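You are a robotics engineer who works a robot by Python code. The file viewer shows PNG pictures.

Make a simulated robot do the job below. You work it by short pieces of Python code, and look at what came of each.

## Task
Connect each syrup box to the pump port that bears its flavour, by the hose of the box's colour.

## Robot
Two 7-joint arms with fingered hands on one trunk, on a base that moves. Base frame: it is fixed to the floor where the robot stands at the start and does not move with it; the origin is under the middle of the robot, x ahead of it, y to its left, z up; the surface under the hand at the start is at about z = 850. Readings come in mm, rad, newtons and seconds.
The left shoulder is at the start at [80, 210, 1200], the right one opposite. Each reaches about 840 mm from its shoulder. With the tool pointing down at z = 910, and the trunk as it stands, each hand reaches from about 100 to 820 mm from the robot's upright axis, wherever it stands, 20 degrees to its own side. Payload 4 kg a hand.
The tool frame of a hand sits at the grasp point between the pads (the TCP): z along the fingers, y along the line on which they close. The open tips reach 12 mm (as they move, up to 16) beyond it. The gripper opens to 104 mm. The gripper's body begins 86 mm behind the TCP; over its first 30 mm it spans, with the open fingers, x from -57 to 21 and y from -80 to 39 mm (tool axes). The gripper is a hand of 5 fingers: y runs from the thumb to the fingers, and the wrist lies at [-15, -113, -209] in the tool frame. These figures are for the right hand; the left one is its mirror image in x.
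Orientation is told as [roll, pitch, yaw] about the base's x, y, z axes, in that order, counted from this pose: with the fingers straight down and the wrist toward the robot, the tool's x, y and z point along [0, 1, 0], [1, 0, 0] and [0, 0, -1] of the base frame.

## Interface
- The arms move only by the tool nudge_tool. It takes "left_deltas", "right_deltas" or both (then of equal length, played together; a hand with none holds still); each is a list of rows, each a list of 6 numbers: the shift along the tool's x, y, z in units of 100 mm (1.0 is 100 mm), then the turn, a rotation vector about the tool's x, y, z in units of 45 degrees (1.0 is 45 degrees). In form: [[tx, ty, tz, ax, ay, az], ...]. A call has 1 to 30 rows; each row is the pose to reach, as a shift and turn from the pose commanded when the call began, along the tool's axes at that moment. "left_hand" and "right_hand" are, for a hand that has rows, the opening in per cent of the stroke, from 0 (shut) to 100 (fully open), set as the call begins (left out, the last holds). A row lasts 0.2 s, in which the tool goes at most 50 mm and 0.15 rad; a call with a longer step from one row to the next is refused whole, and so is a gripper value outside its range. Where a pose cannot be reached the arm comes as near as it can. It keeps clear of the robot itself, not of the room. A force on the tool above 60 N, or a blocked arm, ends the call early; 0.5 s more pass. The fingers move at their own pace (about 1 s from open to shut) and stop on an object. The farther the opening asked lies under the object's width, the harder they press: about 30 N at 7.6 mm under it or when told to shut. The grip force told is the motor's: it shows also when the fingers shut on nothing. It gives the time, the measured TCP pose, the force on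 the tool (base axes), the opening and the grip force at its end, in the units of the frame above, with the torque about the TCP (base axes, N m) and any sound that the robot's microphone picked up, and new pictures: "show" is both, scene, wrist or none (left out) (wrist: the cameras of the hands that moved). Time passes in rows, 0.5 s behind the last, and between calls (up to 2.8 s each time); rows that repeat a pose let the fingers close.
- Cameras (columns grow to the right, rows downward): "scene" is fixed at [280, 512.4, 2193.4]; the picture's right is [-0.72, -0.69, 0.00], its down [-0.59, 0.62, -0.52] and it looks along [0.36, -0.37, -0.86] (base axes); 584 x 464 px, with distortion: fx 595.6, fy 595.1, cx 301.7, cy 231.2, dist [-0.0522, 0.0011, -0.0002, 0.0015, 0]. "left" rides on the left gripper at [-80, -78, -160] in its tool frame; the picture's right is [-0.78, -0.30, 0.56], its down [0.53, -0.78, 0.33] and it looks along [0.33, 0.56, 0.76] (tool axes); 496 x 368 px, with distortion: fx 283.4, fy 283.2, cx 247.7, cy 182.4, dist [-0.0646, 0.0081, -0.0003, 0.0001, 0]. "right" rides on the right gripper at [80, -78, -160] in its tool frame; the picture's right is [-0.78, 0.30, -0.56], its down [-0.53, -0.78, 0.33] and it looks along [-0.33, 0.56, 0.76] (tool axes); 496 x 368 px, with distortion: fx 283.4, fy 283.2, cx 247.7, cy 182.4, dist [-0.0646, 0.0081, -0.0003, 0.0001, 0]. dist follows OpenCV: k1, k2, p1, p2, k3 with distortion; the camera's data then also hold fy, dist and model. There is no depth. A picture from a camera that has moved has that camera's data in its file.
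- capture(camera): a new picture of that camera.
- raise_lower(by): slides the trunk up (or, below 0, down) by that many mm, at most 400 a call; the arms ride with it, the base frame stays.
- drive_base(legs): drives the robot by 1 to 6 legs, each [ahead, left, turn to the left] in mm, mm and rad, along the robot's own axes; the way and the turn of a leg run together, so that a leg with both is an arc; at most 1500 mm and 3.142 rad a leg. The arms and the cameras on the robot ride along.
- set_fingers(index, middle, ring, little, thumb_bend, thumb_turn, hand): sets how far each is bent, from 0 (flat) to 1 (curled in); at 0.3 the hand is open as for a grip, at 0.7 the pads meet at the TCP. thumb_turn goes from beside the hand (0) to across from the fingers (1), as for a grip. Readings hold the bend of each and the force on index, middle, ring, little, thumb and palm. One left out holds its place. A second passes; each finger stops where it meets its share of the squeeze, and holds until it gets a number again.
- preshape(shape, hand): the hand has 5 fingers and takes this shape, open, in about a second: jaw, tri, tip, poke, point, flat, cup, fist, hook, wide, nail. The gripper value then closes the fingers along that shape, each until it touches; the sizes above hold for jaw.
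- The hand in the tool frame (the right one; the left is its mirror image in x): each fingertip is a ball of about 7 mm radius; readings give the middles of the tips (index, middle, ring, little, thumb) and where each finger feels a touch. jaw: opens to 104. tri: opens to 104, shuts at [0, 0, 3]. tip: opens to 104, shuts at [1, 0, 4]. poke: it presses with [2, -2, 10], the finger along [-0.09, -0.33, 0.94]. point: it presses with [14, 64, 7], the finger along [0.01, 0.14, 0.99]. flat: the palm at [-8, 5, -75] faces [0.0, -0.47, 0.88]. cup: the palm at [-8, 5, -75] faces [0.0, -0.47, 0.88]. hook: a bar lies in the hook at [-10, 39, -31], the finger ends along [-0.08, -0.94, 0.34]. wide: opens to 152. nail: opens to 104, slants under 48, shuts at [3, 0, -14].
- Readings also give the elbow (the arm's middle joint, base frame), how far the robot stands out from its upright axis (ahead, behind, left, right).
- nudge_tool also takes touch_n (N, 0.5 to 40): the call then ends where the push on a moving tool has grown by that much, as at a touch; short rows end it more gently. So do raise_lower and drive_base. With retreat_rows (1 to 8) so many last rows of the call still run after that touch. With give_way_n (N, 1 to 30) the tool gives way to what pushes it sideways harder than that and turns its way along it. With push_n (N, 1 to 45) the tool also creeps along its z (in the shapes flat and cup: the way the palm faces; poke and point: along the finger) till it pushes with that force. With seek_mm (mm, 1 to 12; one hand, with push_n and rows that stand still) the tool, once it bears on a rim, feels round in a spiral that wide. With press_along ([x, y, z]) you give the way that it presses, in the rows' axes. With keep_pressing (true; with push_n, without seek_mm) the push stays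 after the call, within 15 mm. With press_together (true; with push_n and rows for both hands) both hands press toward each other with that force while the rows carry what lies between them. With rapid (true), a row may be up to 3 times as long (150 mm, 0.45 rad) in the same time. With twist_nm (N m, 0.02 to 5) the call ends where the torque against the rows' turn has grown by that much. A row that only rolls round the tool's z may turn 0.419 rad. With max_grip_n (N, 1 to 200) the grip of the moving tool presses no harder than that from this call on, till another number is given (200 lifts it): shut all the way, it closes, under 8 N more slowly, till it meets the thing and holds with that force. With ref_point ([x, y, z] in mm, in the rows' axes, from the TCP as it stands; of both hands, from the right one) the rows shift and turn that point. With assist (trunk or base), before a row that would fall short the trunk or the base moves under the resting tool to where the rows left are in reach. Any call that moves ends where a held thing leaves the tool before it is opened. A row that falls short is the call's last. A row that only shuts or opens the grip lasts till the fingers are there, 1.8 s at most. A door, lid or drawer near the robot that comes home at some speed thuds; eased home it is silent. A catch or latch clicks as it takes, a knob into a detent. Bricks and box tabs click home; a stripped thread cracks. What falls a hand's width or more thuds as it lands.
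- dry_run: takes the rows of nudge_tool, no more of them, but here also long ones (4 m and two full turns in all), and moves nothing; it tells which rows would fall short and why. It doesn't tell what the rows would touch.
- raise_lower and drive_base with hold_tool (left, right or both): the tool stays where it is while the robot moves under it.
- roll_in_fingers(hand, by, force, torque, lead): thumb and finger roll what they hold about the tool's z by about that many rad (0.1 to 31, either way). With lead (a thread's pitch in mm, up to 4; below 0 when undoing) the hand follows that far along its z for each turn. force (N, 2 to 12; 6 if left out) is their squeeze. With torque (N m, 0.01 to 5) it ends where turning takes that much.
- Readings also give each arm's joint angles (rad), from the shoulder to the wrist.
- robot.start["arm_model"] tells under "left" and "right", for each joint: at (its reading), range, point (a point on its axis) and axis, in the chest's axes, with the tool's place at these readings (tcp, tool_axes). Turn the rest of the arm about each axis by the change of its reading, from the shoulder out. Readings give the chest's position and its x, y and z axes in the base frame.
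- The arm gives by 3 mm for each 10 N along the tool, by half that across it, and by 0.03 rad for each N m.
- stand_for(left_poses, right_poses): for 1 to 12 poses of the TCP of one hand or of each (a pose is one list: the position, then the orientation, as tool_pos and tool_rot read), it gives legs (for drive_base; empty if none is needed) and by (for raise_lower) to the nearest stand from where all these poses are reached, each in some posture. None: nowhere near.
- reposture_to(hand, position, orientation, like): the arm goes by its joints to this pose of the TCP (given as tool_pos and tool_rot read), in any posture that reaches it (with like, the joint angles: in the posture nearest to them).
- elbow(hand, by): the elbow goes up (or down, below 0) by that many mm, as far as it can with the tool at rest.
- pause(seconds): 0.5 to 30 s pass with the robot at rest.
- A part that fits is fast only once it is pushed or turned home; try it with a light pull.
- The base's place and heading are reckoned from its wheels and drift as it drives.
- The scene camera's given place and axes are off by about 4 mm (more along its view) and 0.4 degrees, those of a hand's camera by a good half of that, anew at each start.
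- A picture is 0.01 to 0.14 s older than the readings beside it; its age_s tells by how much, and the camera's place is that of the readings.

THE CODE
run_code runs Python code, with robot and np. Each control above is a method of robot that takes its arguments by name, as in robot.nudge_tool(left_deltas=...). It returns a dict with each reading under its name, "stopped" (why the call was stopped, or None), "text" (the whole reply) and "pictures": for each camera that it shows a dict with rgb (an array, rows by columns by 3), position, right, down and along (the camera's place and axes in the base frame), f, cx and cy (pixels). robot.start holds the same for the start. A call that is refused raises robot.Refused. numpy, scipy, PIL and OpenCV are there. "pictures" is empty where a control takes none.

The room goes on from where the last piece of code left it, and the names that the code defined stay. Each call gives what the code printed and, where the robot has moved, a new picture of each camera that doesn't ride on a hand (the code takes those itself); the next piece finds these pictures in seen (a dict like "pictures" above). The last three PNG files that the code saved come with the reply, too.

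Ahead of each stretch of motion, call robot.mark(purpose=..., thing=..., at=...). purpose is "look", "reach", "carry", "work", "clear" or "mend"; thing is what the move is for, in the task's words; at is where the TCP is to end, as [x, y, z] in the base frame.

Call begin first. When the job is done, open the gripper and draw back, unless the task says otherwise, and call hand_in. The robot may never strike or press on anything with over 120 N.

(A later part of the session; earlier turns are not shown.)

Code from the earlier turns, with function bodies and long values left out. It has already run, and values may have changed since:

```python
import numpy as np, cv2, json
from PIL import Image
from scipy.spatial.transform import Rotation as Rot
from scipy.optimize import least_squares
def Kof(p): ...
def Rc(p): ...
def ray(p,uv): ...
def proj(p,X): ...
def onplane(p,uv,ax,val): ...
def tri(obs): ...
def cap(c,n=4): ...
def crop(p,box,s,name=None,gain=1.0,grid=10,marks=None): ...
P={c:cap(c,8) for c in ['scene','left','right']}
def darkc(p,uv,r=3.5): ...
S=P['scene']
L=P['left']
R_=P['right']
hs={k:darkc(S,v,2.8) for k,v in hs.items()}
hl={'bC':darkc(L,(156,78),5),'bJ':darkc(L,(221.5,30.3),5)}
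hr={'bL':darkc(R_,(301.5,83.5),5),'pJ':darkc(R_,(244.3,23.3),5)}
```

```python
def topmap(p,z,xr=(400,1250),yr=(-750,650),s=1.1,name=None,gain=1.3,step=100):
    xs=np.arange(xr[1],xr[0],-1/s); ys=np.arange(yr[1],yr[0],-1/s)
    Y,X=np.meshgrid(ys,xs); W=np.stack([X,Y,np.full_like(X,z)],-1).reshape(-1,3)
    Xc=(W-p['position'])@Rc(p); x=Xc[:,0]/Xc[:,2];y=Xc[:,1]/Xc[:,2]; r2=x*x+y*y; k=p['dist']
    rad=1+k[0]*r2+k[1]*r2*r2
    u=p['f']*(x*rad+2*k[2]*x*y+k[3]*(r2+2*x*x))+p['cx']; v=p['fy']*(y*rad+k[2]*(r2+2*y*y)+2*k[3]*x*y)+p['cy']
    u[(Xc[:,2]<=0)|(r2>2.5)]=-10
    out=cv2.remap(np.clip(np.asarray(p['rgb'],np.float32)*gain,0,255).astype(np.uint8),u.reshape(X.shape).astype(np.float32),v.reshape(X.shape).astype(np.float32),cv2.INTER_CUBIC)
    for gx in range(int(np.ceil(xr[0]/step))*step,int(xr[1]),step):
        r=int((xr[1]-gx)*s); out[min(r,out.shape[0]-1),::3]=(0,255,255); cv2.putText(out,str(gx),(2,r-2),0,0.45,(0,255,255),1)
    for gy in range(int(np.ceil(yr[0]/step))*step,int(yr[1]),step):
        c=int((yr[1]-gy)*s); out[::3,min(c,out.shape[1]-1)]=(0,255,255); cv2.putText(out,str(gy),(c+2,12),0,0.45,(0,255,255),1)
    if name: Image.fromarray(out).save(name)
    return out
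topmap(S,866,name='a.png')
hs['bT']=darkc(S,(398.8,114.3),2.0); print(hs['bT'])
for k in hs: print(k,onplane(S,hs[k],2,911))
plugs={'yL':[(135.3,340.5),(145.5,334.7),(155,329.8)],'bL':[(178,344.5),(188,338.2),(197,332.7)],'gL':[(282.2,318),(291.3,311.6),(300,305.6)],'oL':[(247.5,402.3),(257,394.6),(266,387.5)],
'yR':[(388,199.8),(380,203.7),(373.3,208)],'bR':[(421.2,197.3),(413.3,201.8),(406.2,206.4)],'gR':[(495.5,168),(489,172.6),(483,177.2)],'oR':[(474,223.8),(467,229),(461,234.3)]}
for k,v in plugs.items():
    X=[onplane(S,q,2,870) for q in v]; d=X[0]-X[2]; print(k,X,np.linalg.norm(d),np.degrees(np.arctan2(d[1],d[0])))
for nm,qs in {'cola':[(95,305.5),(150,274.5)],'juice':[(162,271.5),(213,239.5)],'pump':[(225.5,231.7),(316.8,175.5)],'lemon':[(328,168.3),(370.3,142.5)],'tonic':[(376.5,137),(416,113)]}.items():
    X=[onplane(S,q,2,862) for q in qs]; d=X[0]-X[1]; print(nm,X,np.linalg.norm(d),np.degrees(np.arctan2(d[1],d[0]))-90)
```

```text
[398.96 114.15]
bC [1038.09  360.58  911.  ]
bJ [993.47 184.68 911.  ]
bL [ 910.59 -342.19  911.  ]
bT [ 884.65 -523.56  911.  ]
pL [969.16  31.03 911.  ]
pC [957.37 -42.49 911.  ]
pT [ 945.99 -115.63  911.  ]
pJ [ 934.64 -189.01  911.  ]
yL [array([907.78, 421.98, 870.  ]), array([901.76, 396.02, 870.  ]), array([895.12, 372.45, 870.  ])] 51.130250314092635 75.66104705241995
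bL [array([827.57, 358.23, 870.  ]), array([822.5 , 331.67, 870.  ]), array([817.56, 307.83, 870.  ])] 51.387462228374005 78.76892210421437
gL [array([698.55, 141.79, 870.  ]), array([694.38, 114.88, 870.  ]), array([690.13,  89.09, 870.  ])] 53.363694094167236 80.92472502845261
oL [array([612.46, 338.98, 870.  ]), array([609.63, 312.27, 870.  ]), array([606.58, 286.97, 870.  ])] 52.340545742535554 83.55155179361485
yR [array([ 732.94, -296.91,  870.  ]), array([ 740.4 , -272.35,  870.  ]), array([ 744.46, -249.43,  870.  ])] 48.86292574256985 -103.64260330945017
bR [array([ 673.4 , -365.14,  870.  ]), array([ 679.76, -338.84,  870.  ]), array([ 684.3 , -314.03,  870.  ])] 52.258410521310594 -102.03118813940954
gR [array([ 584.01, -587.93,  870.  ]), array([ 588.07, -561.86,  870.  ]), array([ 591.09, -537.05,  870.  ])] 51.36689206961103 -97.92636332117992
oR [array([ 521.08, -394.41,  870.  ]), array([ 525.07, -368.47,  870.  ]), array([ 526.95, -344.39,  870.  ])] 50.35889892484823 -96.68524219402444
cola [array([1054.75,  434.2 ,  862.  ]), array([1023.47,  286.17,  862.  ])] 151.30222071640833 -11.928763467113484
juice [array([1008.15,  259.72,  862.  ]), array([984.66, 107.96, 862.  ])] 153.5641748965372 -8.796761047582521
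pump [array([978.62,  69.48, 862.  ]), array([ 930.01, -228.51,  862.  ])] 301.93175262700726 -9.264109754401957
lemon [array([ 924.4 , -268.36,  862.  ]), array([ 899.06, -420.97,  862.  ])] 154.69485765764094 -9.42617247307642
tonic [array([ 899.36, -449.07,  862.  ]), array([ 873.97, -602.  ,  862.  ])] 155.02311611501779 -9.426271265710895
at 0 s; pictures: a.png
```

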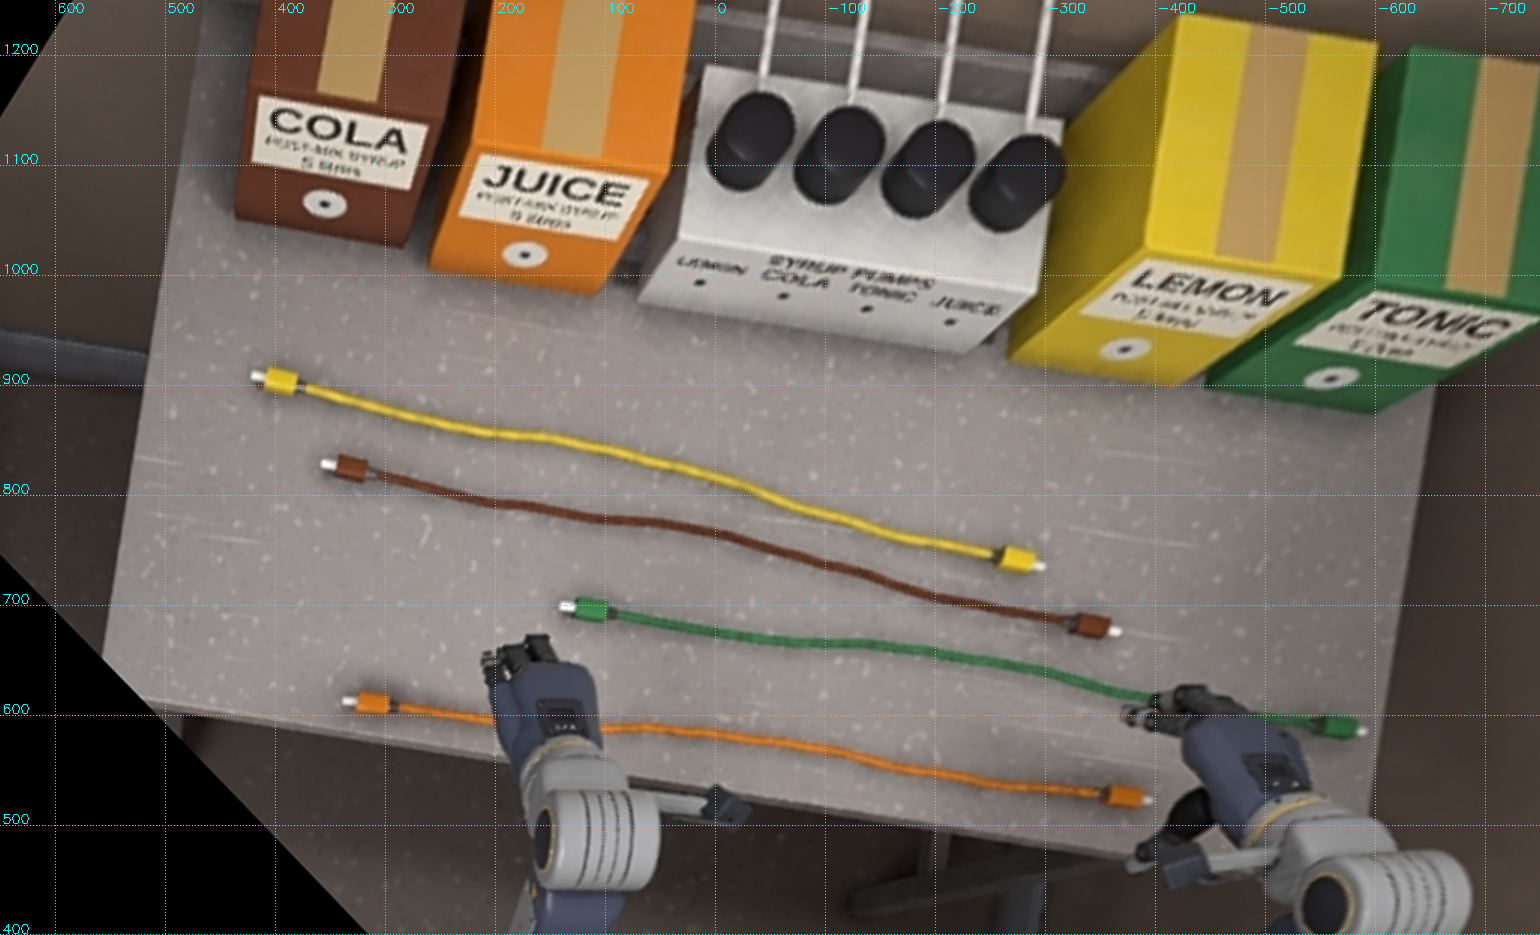

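```python
A0=np.radians(-9.1)
Ub=np.array([np.cos(A0),np.sin(A0),0]);Vb=np.array([-np.sin(A0),np.cos(A0),0]);Zb=np.array([0,0,1.])
B=np.array([Ub,Vb,Zb]).T
def tob(X): return np.array(X)@B
def frb(X): return B@np.array(X,float)
for k in hs: print(k,tob(onplane(S,hs[k],2,911)))
for k,v in plugs.items(): print(k,tob(onplane(S,v[1],2,870)))
print('front edge',[tob(onplane(S,q,2,862)) for q in [(252,414),(310,374),(471,250),(400,302)]])
print('side edges',[tob(onplane(S,q,2,862)) for q in [(120,394),(131,414),(482,150),(519,182)]])
def onu(p,uv,u):
    o,d=ray(p,uv); return o+d*(u-o@Ub)/(d@Ub)
print('tops',[tob(onu(S,q,953)) for q in [(330,123.5),(377,97),(222,209),(318,151.5),(204,200),(383.5,92)]])
print('right skirting',[tob(onplane(S,q,2,0)) for q in [(472,280),(583,392)]])
print('back skirting',[tob(onplane(S,q,2,0)) for q in [(0,440),(103,378)]])
print('leg foot',[tob(onplane(S,q,2,0)) for q in [(443,318)]], tob(onplane(L,(322,285),2,0)), tob(onplane(R_,(156,313),2,0)))
print('robot base',[(onplane(S,q,2,z)) for q in [(432,450),(440,438),(505,436)] for z in (200,300)])
AM=robot.start['arm_model']
def fk(h,q):
    m=AM[h]; Rr=np.eye(3); t=np.zeros(3); pts=[]
    for i in range(7):
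        a=np.array(m['axis'][i]);a=a/np.linalg.norm(a);p=np.array(m['point'][i])
        pts.append(Rr@p+t)
        Ri=Rot.from_rotvec(a*(q[i]-m['at'][i])).as_matrix()
        t=Rr@(p-Ri@p)+t; Rr=Rr@Ri
    return Rr@np.array(m['tcp'])+t, Rr@np.array(m['tool_axes']).T, pts
R0=np.array([[0,1,0],[1,0,0],[0,0,-1.]]).T
def rpy2R(r): return Rot.from_euler('xyz',r).as_matrix()@R0
def R2rpy(Rm): return Rot.from_matrix(Rm@R0.T).as_euler('xyz')
crop(S,(380,230,584,464),6,'a.png',2.0)
```

```text
bC [968.   520.22 911.  ]
bJ [951.75 339.48 911.  ]
bL [ 953.25 -193.87  911.  ]
bT [ 956.32 -377.05  911.  ]
pL [952.06 183.92 911.  ]
pC [952.04 109.46 911.  ]
pT [952.38  35.44 911.  ]
pJ [952.77 -38.81 911.  ]
yL [827.78 533.66 870.  ]
bL [759.69 457.58 870.  ]
gL [667.47 223.26 870.  ]
oL [552.57 404.75 870.  ]
yR [ 774.15 -151.83  870.  ]
bR [ 724.79 -227.07  870.  ]
gR [ 669.53 -461.78  870.  ]
oR [ 576.74 -280.79  870.  ]
front edge [array([525.88, 437.73, 862.  ]), array([520.49, 279.75, 862.  ]), array([ 527.88, -248.56,  862.  ]), array([530.14,  -4.99, 862.  ])]
side edges [array([741.91, 651.48, 862.  ]), array([687.34, 653.51, 862.  ]), array([ 740.6, -511.1,  862. ]), array([ 599.41, -511.03,  862.  ])]
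tops [array([ 953.  , -114.22, 1053.78]), array([ 953.  , -271.25, 1049.54]), array([953.  , 220.98, 970.75]), array([953.  , -78.45, 968.95]), array([ 953.  ,  260.89, 1045.8 ]), array([ 953.  , -293.05, 1054.38])]
right skirting [array([ 640.3 , -666.89,    0.  ]), array([  53.39, -663.41,    0.  ])]
back skirting [array([1208.07, 1152.96,    0.  ]), array([1188.61,  739.51,    0.  ])]
leg foot [array([ 591.41, -453.79,    0.  ])] [595.48 602.61   0.  ] [ 605.63 -453.89    0.  ]
robot base [array([238.8 , -51.76, 200.  ]), array([240.87, -23.46, 300.  ]), array([243.01, -99.81, 200.  ]), array([244.87, -69.1 , 300.  ]), array([  91.21, -250.88,  200.  ]), array([ 100.68, -212.59,  300.  ])]
at 0 s; pictures: a.png
```

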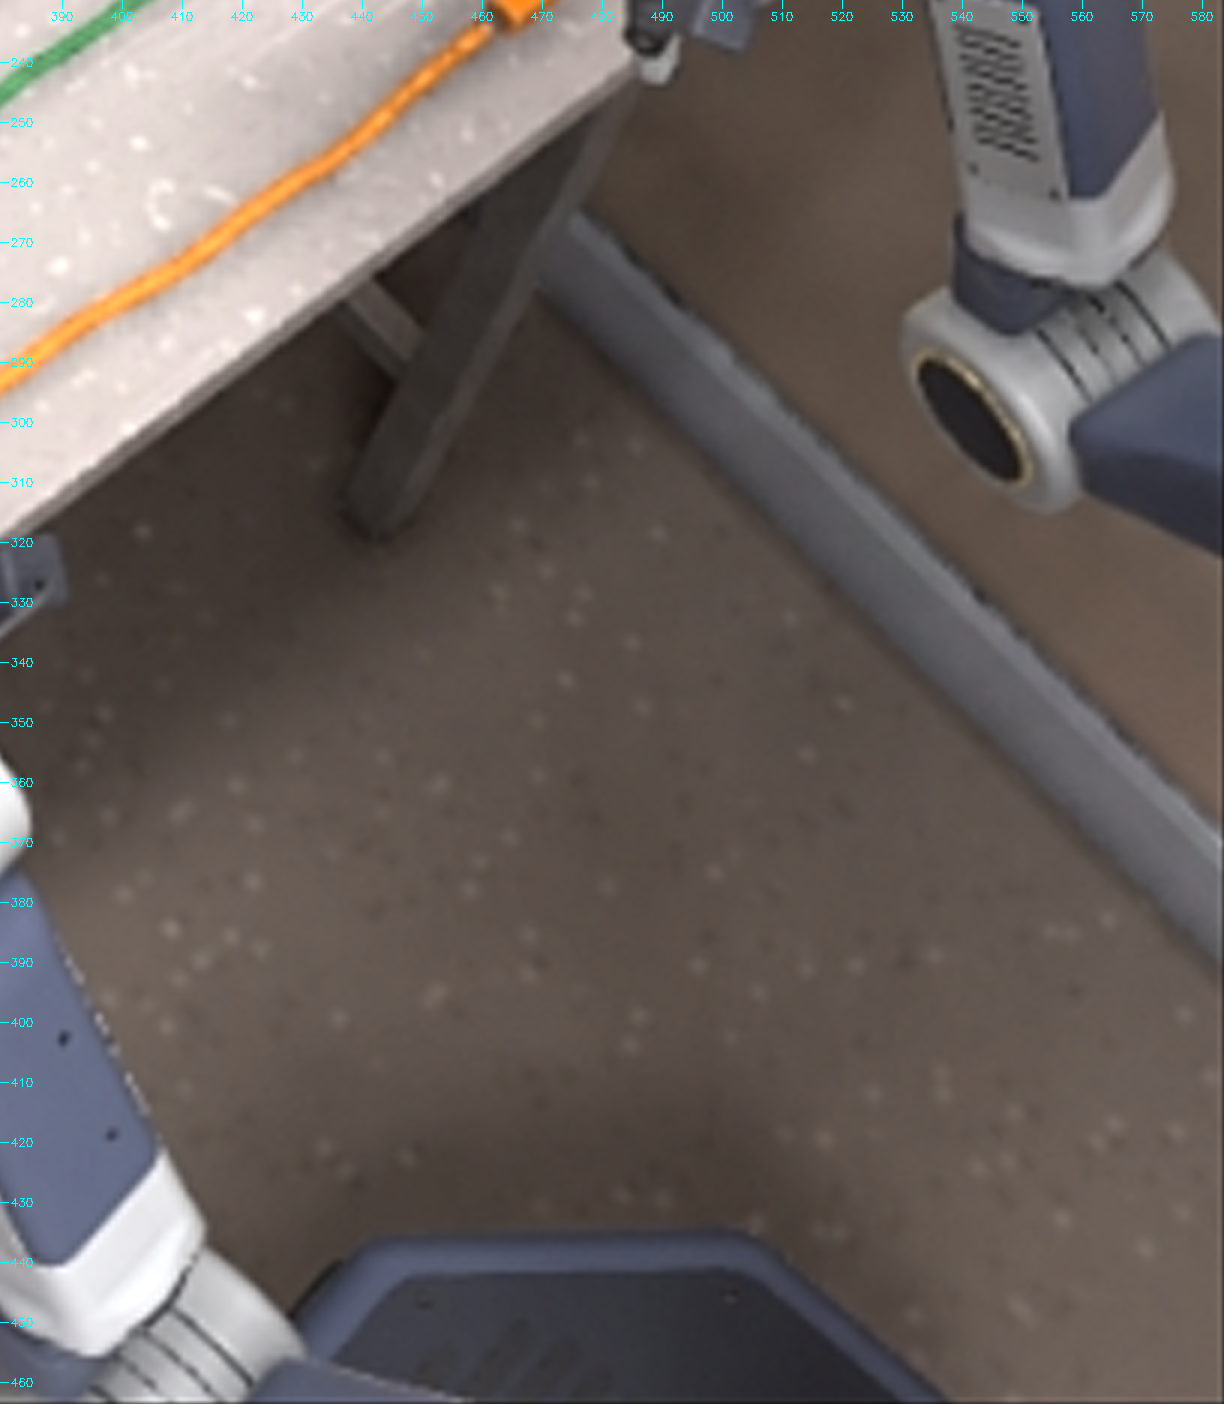

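```python
def toolR(h,d,th,roll=0):
    d=np.array(d,float);d/=np.linalg.norm(d); s=1 if h=='right' else -1
    up=Zb-d*(d@Zb); up/=np.linalg.norm(up)
    th=np.radians(th)
    x=s*(d*np.cos(th)+up*np.sin(th)); z=d*np.sin(th)-up*np.cos(th); y=np.cross(z,x)
    Rm=np.array([x,y,z]).T
    return Rot.from_rotvec(d*np.radians(roll)*s).as_matrix()@Rm   # roll>0 brings the wrist over the plug
def ik(h,p,Rm,q0=None,w=3.0,marg=0.06):
    m=AM[h]; rg=np.array(m['range']); q0=np.array(m['at'] if q0 is None else q0)
    lo,hi=rg[:,0]+marg,rg[:,1]-marg
    def f(q,w):
        t,Rr,pts=fk(h,q)
        return np.r_[t-p,300*Rot.from_matrix(Rr@Rm.T).as_rotvec(),w*(q-q0)]
    s=least_squares(f,np.clip(q0,lo+1e-4,hi-1e-4),bounds=(lo,hi),args=(w,),max_nfev=60)
    e=np.linalg.norm(s.fun[:6]); return s.x,e,fk(h,s.x)[2]
def inchest(stand,p,Rm):
    u0,v0,hd,zc=stand; Rs=Rot.from_euler('z',hd,degrees=True).as_matrix()
    return Rs.T@(np.array(p)-[u0,v0,zc]),Rs.T@Rm
def test(h,stand,items,th=15):
    q=None
    u0,v0,hd,zc=stand; Rs=Rot.from_euler('z',hd,degrees=True).as_matrix()
    for nm,p,d,roll in items:
        pp,RR=inchest(stand,p,toolR(h,d,th,roll))
        q,e,pts=ik(h,pp,RR,q)
        print(' ',nm,'err %.1f'%e,q,'elbow',(Rs@pts[3]+[u0,v0,zc]).round(),'wrist',(Rs@pts[5]+[u0,v0,zc]).round())
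Rv=(0,-1,0);Lv=(0,1,0);Fw=(1,0,0)
for st in [(280,-180,-9,1250),(280,-200,-25,1250)]:
  for roll in (0,25):
    print(st,roll)
    test('left',st,[('yR',(774,-152,872),Rv,0),('bL',(937,-194,911),Fw,roll),('bR',(725,-227,872),Rv,0),('pC',(937,109,911),Fw,roll),('oR',(577,-281,872),Rv,0),('pJ',(937,-39,911),Fw,roll),('gR',(669,-462,872),Rv,0),('bT',(940,-377,911),Fw,roll)])
```

```text
(280, -180, -9, 1250) 0
  yR err 0.1 [-0.07  0.11 -0.13  1.8  -0.01 -1.23  0.45] elbow [403.  15. 950.] wrist [ 661.  -83. 1070.]
  bL err 0.6 [-0.41  1.25 -0.32  0.17 -0.35 -1.63  2.31] elbow [ 627. -128. 1138.] wrist [ 868. -307. 1109.]
  bR err 0.2 [-0.21  0.09 -0.31  1.82 -0.21 -1.27  0.78] elbow [400.  18. 950.] wrist [ 612. -158. 1070.]
  pC err 0.1 [ 0.14  0.76 -0.06  1.04 -0.62 -1.59  1.63] elbow [ 582.   14. 1020.] wrist [ 868.   -4. 1109.]
  oR err 0.1 [-0.45 -0.07 -0.61  1.96 -0.56 -1.44  1.24] elbow [366.  46. 952.] wrist [ 464. -212. 1070.]
  pJ err 0.1 [-0.11  0.87 -0.17  0.87 -0.57 -1.73  1.94] elbow [ 599.  -37. 1042.] wrist [ 868. -152. 1109.]
  gR err 0.0 [-0.7   0.65 -0.57  1.18 -0.25 -1.39  1.48] elbow [ 508. -104. 1002.] wrist [ 556. -393. 1070.]
  bT err 91.1 [-0.63  1.32 -0.45  0.09 -0.16 -1.56  2.49] elbow [ 598. -180. 1159.] wrist [ 794. -406. 1128.]
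(280, -180, -9, 1250) 25
  yR err 0.1 [-0.07  0.11 -0.13  1.8  -0.01 -1.23  0.45] elbow [403.  15. 950.] wrist [ 661.  -83. 1070.]
  bL err 0.2 [-0.3   0.98  0.04  0.76 -0.33 -1.64  2.1 ] elbow [ 602.  -91. 1068.] wrist [ 868. -213. 1139.]
  bR err 0.1 [-0.37  0.09 -0.15  1.82 -0.21 -1.26  0.76] elbow [397.  15. 950.] wrist [ 612. -158. 1070.]
  pC err 0.1 [ 0.18  0.83  0.25  1.06 -0.35 -1.6   1.43] elbow [ 597.   16. 1033.] wrist [ 868.   90. 1139.]
  oR err 0.1 [-0.58 -0.06 -0.49  1.96 -0.55 -1.45  1.25] elbow [369.  47. 952.] wrist [ 464. -212. 1070.]
  pJ err 0.1 [-0.05  0.82  0.11  1.06 -0.33 -1.68  1.77] elbow [ 589.  -29. 1031.] wrist [ 868.  -58. 1139.]
  gR err 0.0 [-0.76  0.63 -0.46  1.18 -0.31 -1.38  1.44] elbow [ 495. -108.  998.] wrist [ 556. -393. 1070.]
  bT err 37.6 [-0.54  1.34 -0.2   0.09 -0.11 -1.35  2.47] elbow [ 612. -165. 1163.] wrist [ 836. -364. 1141.]
(280, -200, -25, 1250) 0
  yR err 0.1 [ 0.2  -0.11  0.05  2.01  0.1  -1.22  0.28] elbow [388. -31. 954.] wrist [ 661.  -83. 1070.]
  bL err 0.2 [-0.1   0.85 -0.04  0.89 -0.67 -1.85  2.06] elbow [ 622. -149. 1038.] wrist [ 868. -307. 1109.]
  bR err 0.1 [-0.23 -0.17  0.07  2.06 -0.17 -1.22  0.7 ] elbow [383.   1. 958.] wrist [ 612. -158. 1070.]
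  pC err 0.1 [ 0.33  0.62  0.3   1.3  -0.77 -1.51  1.38] elbow [596. -64. 995.] wrist [ 868.   -4. 1109.]
  oR err 0.1 [-0.41 -0.36 -0.44  2.15 -0.68 -1.38  1.3 ] elbow [365.  55. 975.] wrist [ 464. -212. 1070.]
  pJ err 0.1 [ 0.15  0.64  0.06  1.24 -0.73 -1.75  1.71] elbow [596. -89. 999.] wrist [ 868. -152. 1109.]
  gR err 0.0 [-0.48  0.4  -0.45  1.5  -0.41 -1.49  1.41] elbow [ 506. -115.  967.] wrist [ 556. -393. 1070.]
  bT err 32.7 [-0.35  1.3  -0.3   0.09 -0.31 -1.66  2.48] elbow [ 643. -239. 1152.] wrist [ 843. -460. 1117.]
(280, -200, -25, 1250) 25
  yR err 0.1 [ 0.2  -0.11  0.05  2.01  0.1  -1.22  0.28] elbow [388. -31. 954.] wrist [ 661.  -83. 1070.]
  bL err 0.1 [-0.05  0.75  0.19  1.18 -0.42 -1.77  1.93] elbow [ 604. -135. 1017.] wrist [ 868. -213. 1139.]
  bR err 0.1 [-0.31 -0.17  0.14  2.06 -0.17 -1.22  0.71] elbow [385.   4. 958.] wrist [ 612. -158. 1070.]
  pC err 0.1 [ 0.45  0.75  0.48  1.25 -0.43 -1.63  1.19] elbow [ 630.  -48. 1018.] wrist [ 868.   90. 1139.]
  oR err 0.1 [-0.44 -0.35 -0.42  2.15 -0.68 -1.39  1.3 ] elbow [367.  56. 975.] wrist [ 464. -212. 1070.]
  pJ err 0.1 [ 0.24  0.65  0.24  1.35 -0.37 -1.75  1.58] elbow [ 602.  -79. 1001.] wrist [ 868.  -58. 1139.]
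  gR err 0.0 [-0.5   0.39 -0.43  1.5  -0.42 -1.48  1.4 ] elbow [ 504. -116.  966.] wrist [ 556. -393. 1070.]
  bT err 0.2 [-0.25  1.11 -0.02  0.51 -0.29 -1.61  2.38] elbow [ 641. -206. 1101.] wrist [ 871. -396. 1139.]
at 0 s; pictures: none, as the robot has not moved
```

```python
ST=robot.start
def upd(r,show=False):
    global ST
    if 'left_tool_pos' in r: ST=r
    if r.get('stopped'): print('STOPPED:',r['stopped'])
    if show: print(r['text'])
    return r
def pose(h): return np.array(ST[h+'_tool_pos'],float),rpy2R(ST[h+'_tool_rot'])
def brief(h,r=None):
    r=r or ST
    p=np.array(r[h+'_tool_pos'])
    print(h,'t',r['time'],'pos',p,'bench',tob(p),'rot',r[h+'_tool_rot'],'F',tob(r[h+'_wrist_force']),'gap',r[h+'_finger_gap'],'grip',r[h+'_gripper_force'])
    print('   q',r[h+'_joint angles'],'elbow',tob(r[h+'_elbow']),'ff',r[h+'_finger forces']); print('   tips',r[h+'_fingertips'])
def legto(u,v,hd):
    x,y,a=ST['robot x, y, heading']; T=frb([u,v,0])[:2]; w=A0+np.radians(hd)-a
    d=np.array([[np.cos(a),np.sin(a)],[-np.sin(a),np.cos(a)]])@(T-[x,y])
    if abs(w)>1e-4:
        M=np.array([[np.sin(w),-(1-np.cos(w))],[1-np.cos(w),np.sin(w)]])/w; d=np.linalg.solve(M,d)
    return [float(d[0]),float(d[1]),float(w)]
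robot.mark(purpose='reach',thing='right plug of the yellow hose',at=[740,-272,872])
upd(robot.preshape(shape='tri',hand='left')); brief('left')
upd(robot.raise_lower(by=70))
lg=legto(300,-160,-13); print(lg)
r=upd(robot.drive_base(legs=[lg]),True)
P1={c:cap(c,6) for c in ['scene','left','right']}
crop(P1['left'],(0,0,496,368),3,'a.png',1.1,grid=50)
crop(P1['right'],(0,0,496,368),2,'b.png',1.1,grid=50)
crop(P1['scene'],(0,0,584,464),3,'c.png',1.3,grid=50)
```

```text
left t 0.9 pos [ 544.6  205.9 1027.5] bench [ 505.18  289.44 1027.5 ] rot [0.0, 0.002, 0.0] F [-0.34  0.25  0.2 ] gap 102.1 grip 0.1
   q [0.068, 0.798, -0.044, 1.766, 0.051, -1.916, 0.005] elbow [239.77 266.48 976.5 ] ff [0.0, 0.1, 0.1, 0.1, 0.0, 0.0]
   tips [[-8.0, 58.6, 3.8], [9.1, 59.0, 3.4], [24.6, -7.3, -49.8], [35.7, -8.8, -56.4], [-0.1, -58.5, 1.4]]
[307.4481385968794, -149.52461937290101, -0.3827177646907468]
time: 5.2
left_tool_pos: [850.8, -218.4, 1097.9]
left_tool_rot: [0.0, 0.005, -0.386]
left_wrist_force: [1.0, -0.8, 0.0]
left_ft_torque: [0.03, -0.01, 0.02]
left_finger_gap: 102.1
left_gripper_force: 0.0
left_shape: tri
left_bend: [0.31, 0.3, 0.95, 0.96, 0.3, 0.97]
left_finger forces: [0.0, 0.1, 0.1, 0.0, 0.1, 0.1]
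left_fingertips: [[-8.0, 58.6, 3.8], [9.1, 59.0, 3.4], [24.6, -7.7, -55.2], [37.2, -8.3, -60.9], [0.6, -59.9, 1.9]]
left_joint angles: [0.066, 0.798, -0.042, 1.766, 0.049, -1.916, 0.005]
left_elbow: [612.8, -98.9, 1046.9]
right_tool_pos: [637.5, -639.0, 1116.6]
right_tool_rot: [0.002, 0.004, -0.387]
right_wrist_force: [0.0, -0.6, 0.5]
right_ft_torque: [-0.01, -0.05, 0.01]
right_finger_gap: 103.6
right_gripper_force: 0.1
right_shape: jaw
right_bend: [0.3, 0.3, 0.3, 0.3, 0.3, 0.97]
right_finger forces: [0.0, 0.0, 0.0, 0.0, 0.1, 0.0]
right_fingertips: [[6.0, 58.2, 2.7], [-10.8, 58.9, 3.0], [-27.5, 58.8, 0.7], [-42.7, 56.7, -18.6], [-0.1, -59.2, 1.4]]
right_joint angles: [0.454, 0.838, -0.288, 1.88, 0.36, -2.009, 0.082]
right_elbow: [399.2, -586.3, 1054.0]
trunk travel left (down, up): [-645.0, 195.0]
robot x, y, heading: [268.5, -204.3, -0.391]
stands out: [621.0, 270.0, 278.0, 366.0]
chest position: [273.1, -205.1, 1269.7]
chest axes: [[0.926, -0.3776, -0.0036], [0.3776, 0.926, 0.0009], [0.003, -0.0021, 1.0]]
at 5 s; pictures: scene, a.png, b.png, c.png
```

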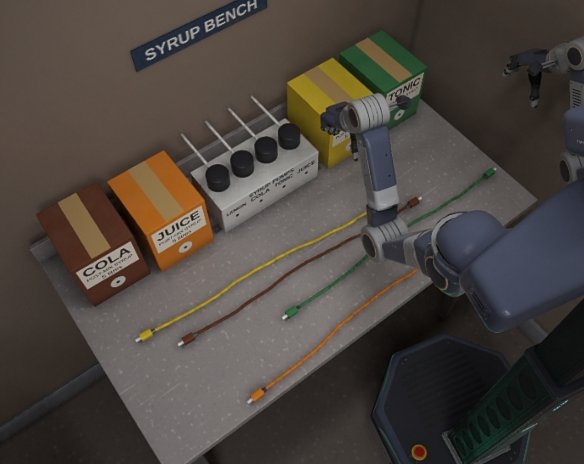

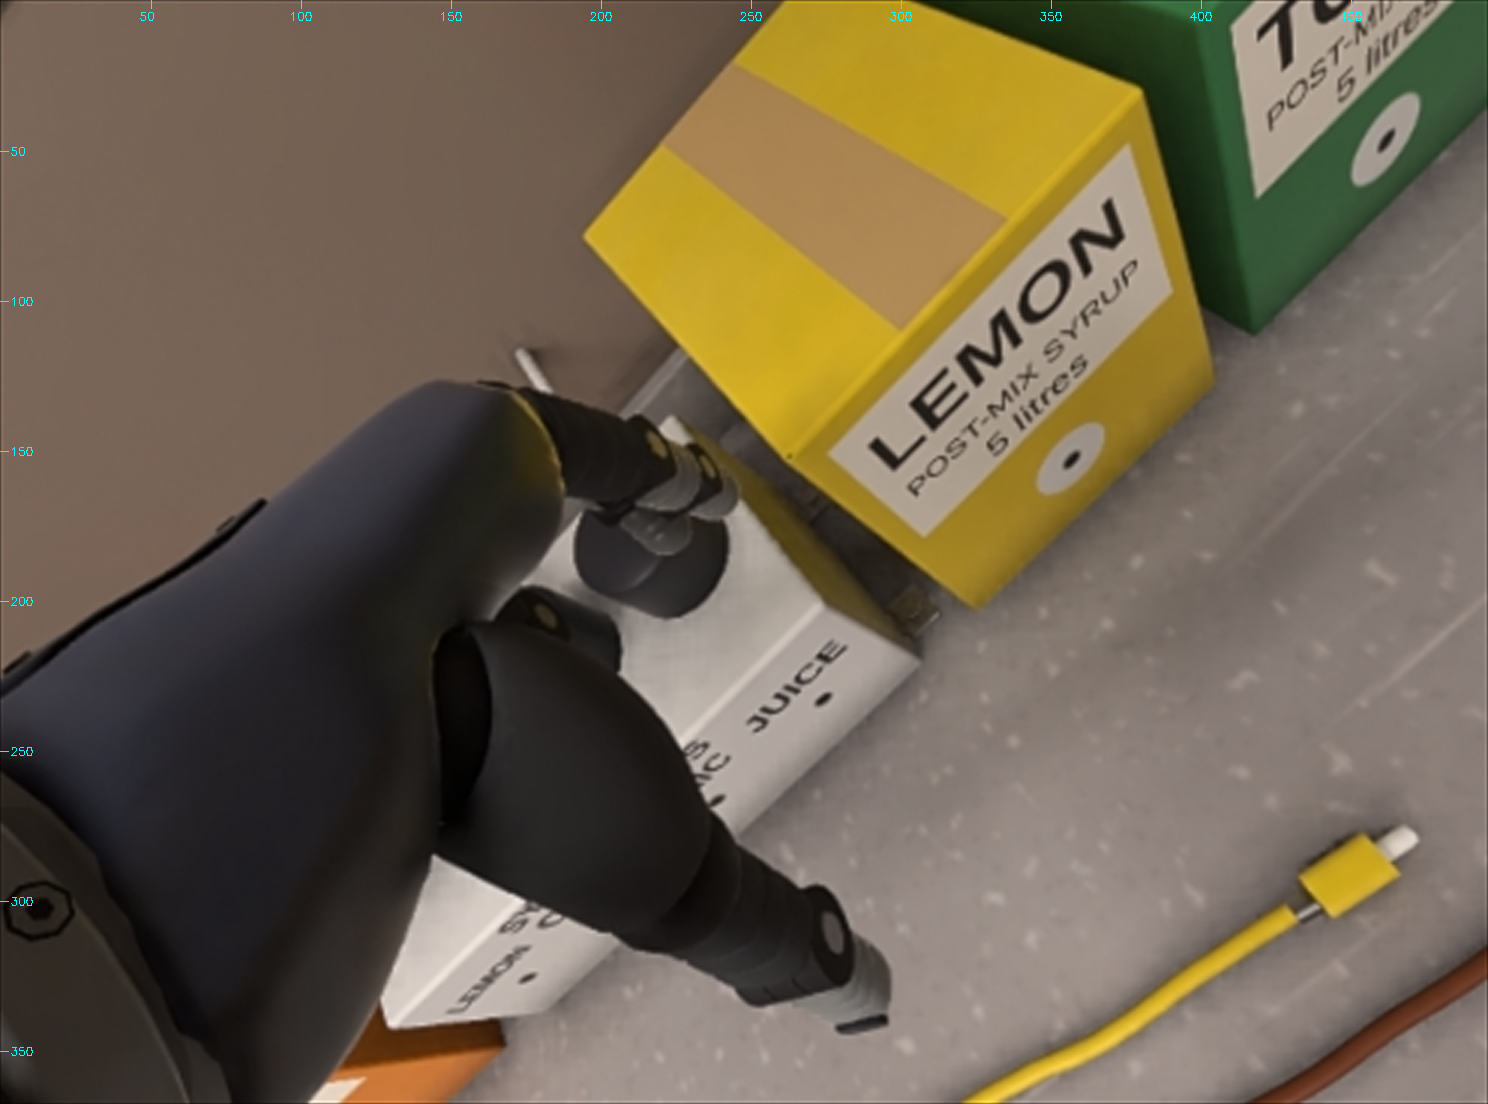

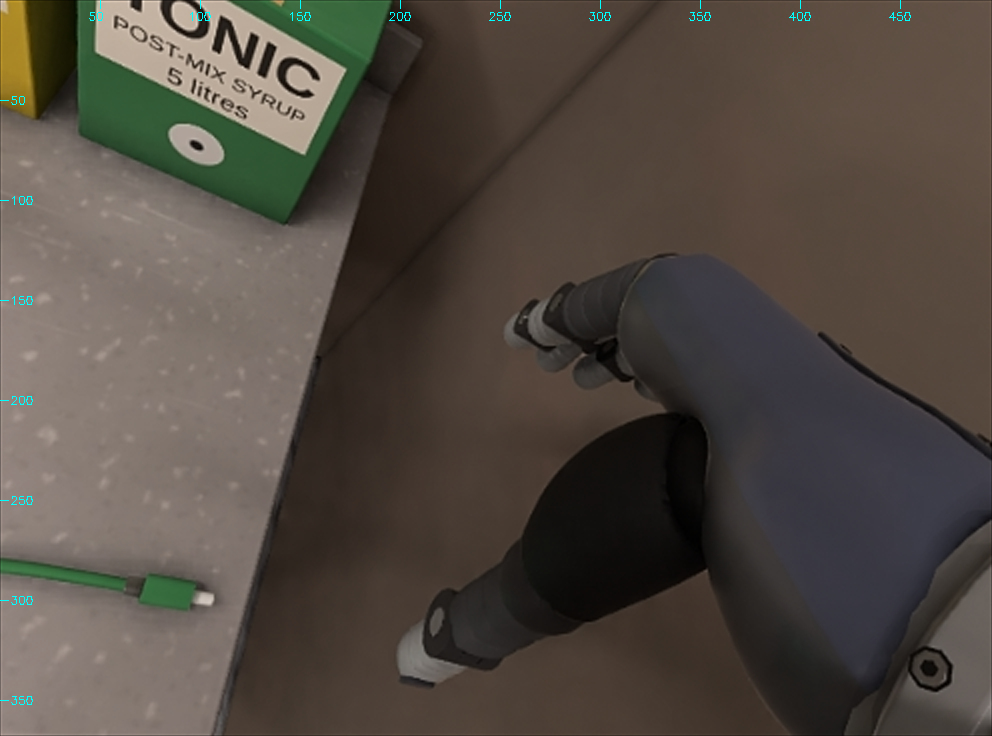

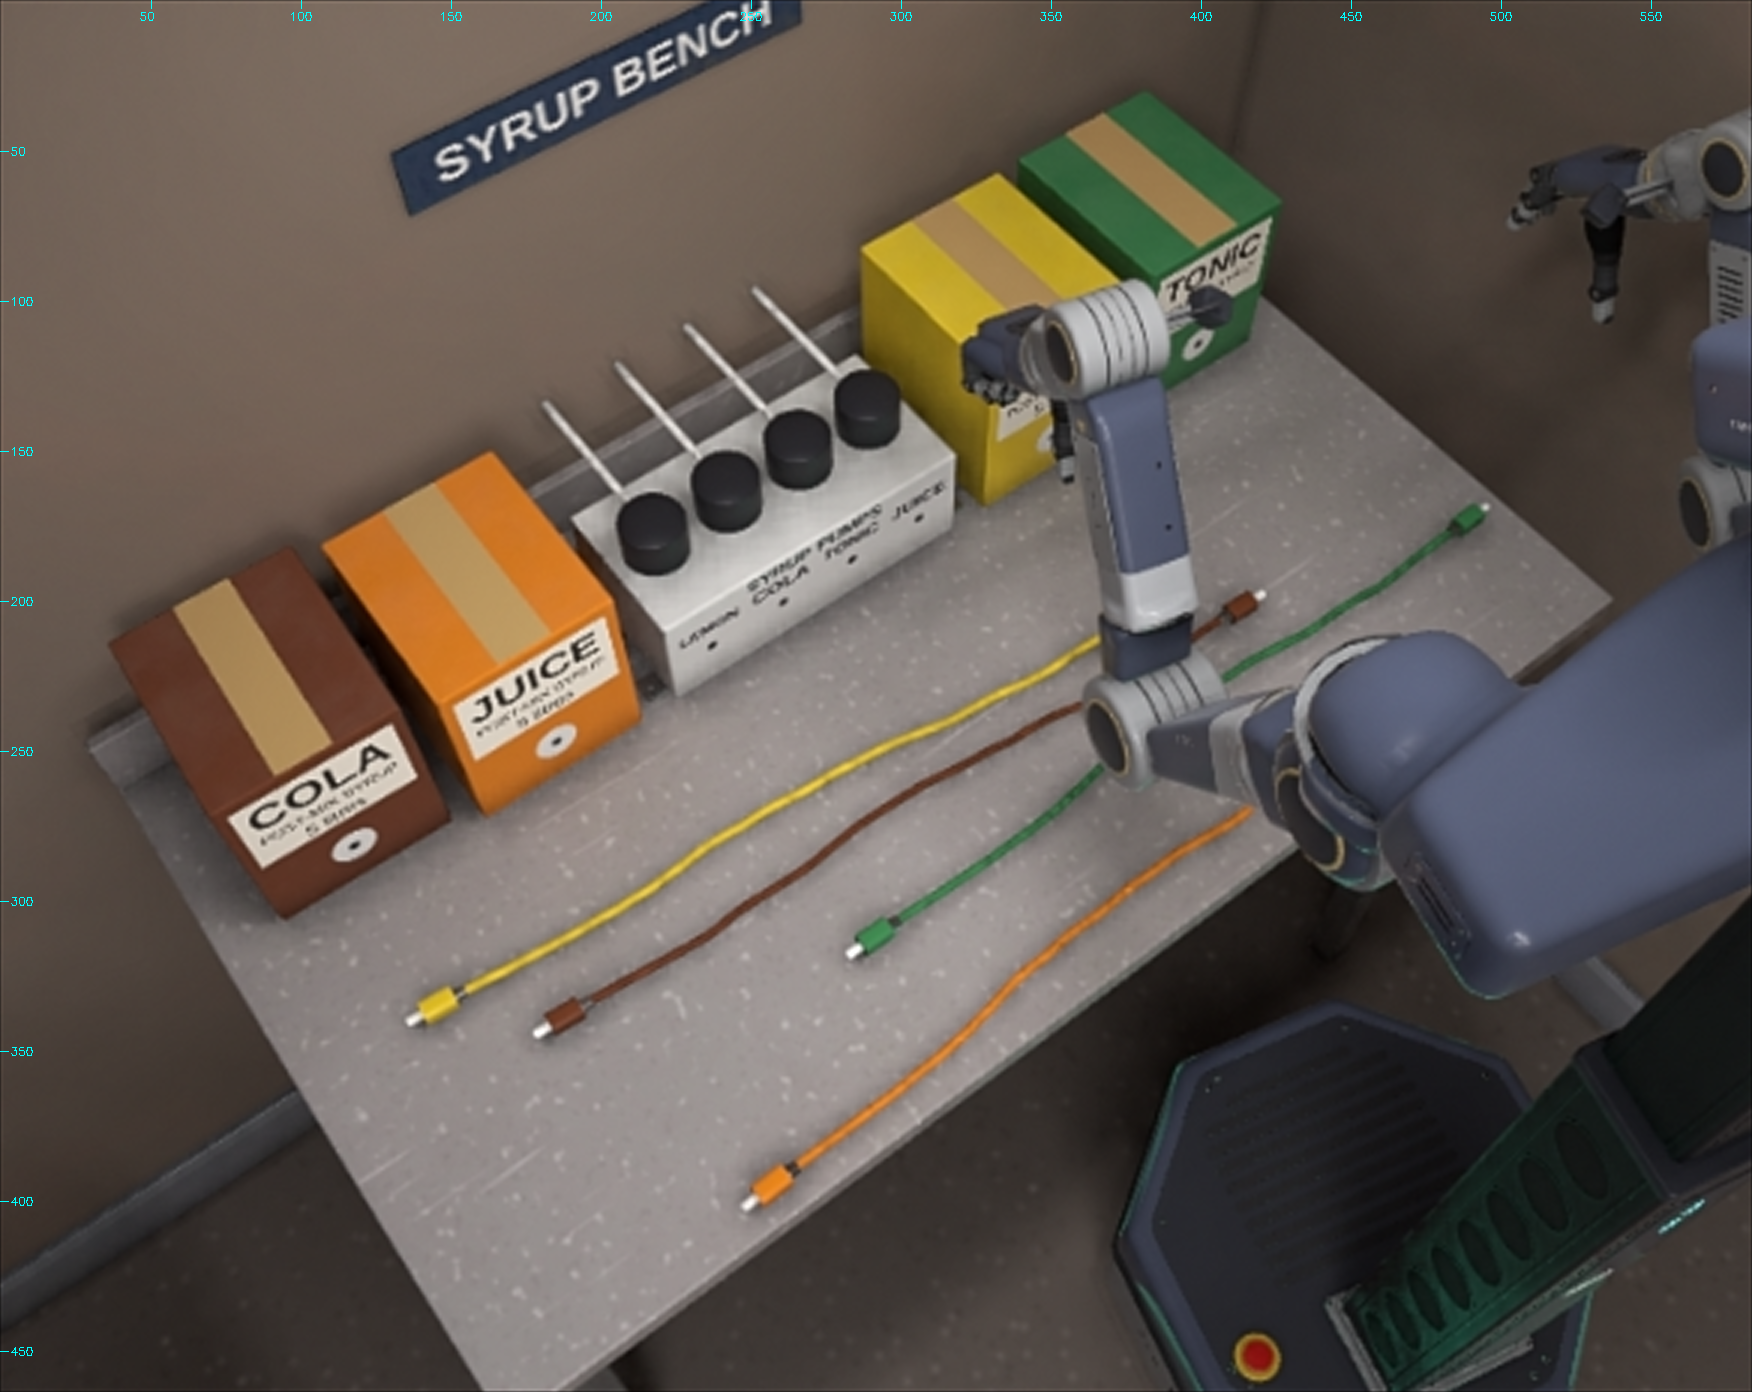

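```python
L1=P1['left'];R1=P1['right']
H={k:onplane(S,hs[k],2,911) for k in hs}
o1={'bL':darkc(L1,(357,153),5.5),'bT':darkc(L1,(462,46),5.5),'pJ':darkc(L1,(274.3,232.5),5),'pL':darkc(L1,(176,325.5),4.5)}
for k in o1: print(k,o1[k],proj(L1,H[k]),tob(onplane(L1,o1[k],2,911)),tob(H[k]))
o1r=darkc(R1,(98,72.5),5.5); print(o1r,tob(onplane(R1,o1r,2,911)))
X,e=tri([(R1,o1r),(L1,o1['bT'])]);print('bT',tob(X),e)
X,e=tri([(R_,hr['bL']),(L1,o1['bL'])]);print('bL',tob(X),e)
X,e=tri([(R_,hr['pJ']),(L1,o1['pJ'])]);print('pJ',tob(X),e)
crop(L1,(410,260,490,320),14,'a.png',1.1)
crop(R1,(50,275,120,315),14,'b.png',1.2)
```

```text
bL [356.78 152.83] [362.53 155.88] [ 962.13 -192.23  911.  ] [ 953.25 -193.87  911.  ]
bT [461.63  46.43] [472.01  47.17] [ 966.98 -373.16  911.  ] [ 956.32 -377.05  911.  ]
pJ [274.   232.67] [277.47 236.23] [960.43 -37.66 911.  ] [952.77 -38.81 911.  ]
pL [175.43 325.54] [176.69 329.12] [958.15 183.97 911.  ] [952.06 183.92 911.  ]
[97.82 72.28] [ 968.58 -381.61  911.  ]
bT [ 973.53 -380.07  902.31] [1.7, 1.7]
bL [ 964.07 -194.8   907.11] [2.0, 2.0]
pJ [961.6  -38.57 908.12] [1.7, 1.7]
at 5 s; pictures: a.png, b.png
```

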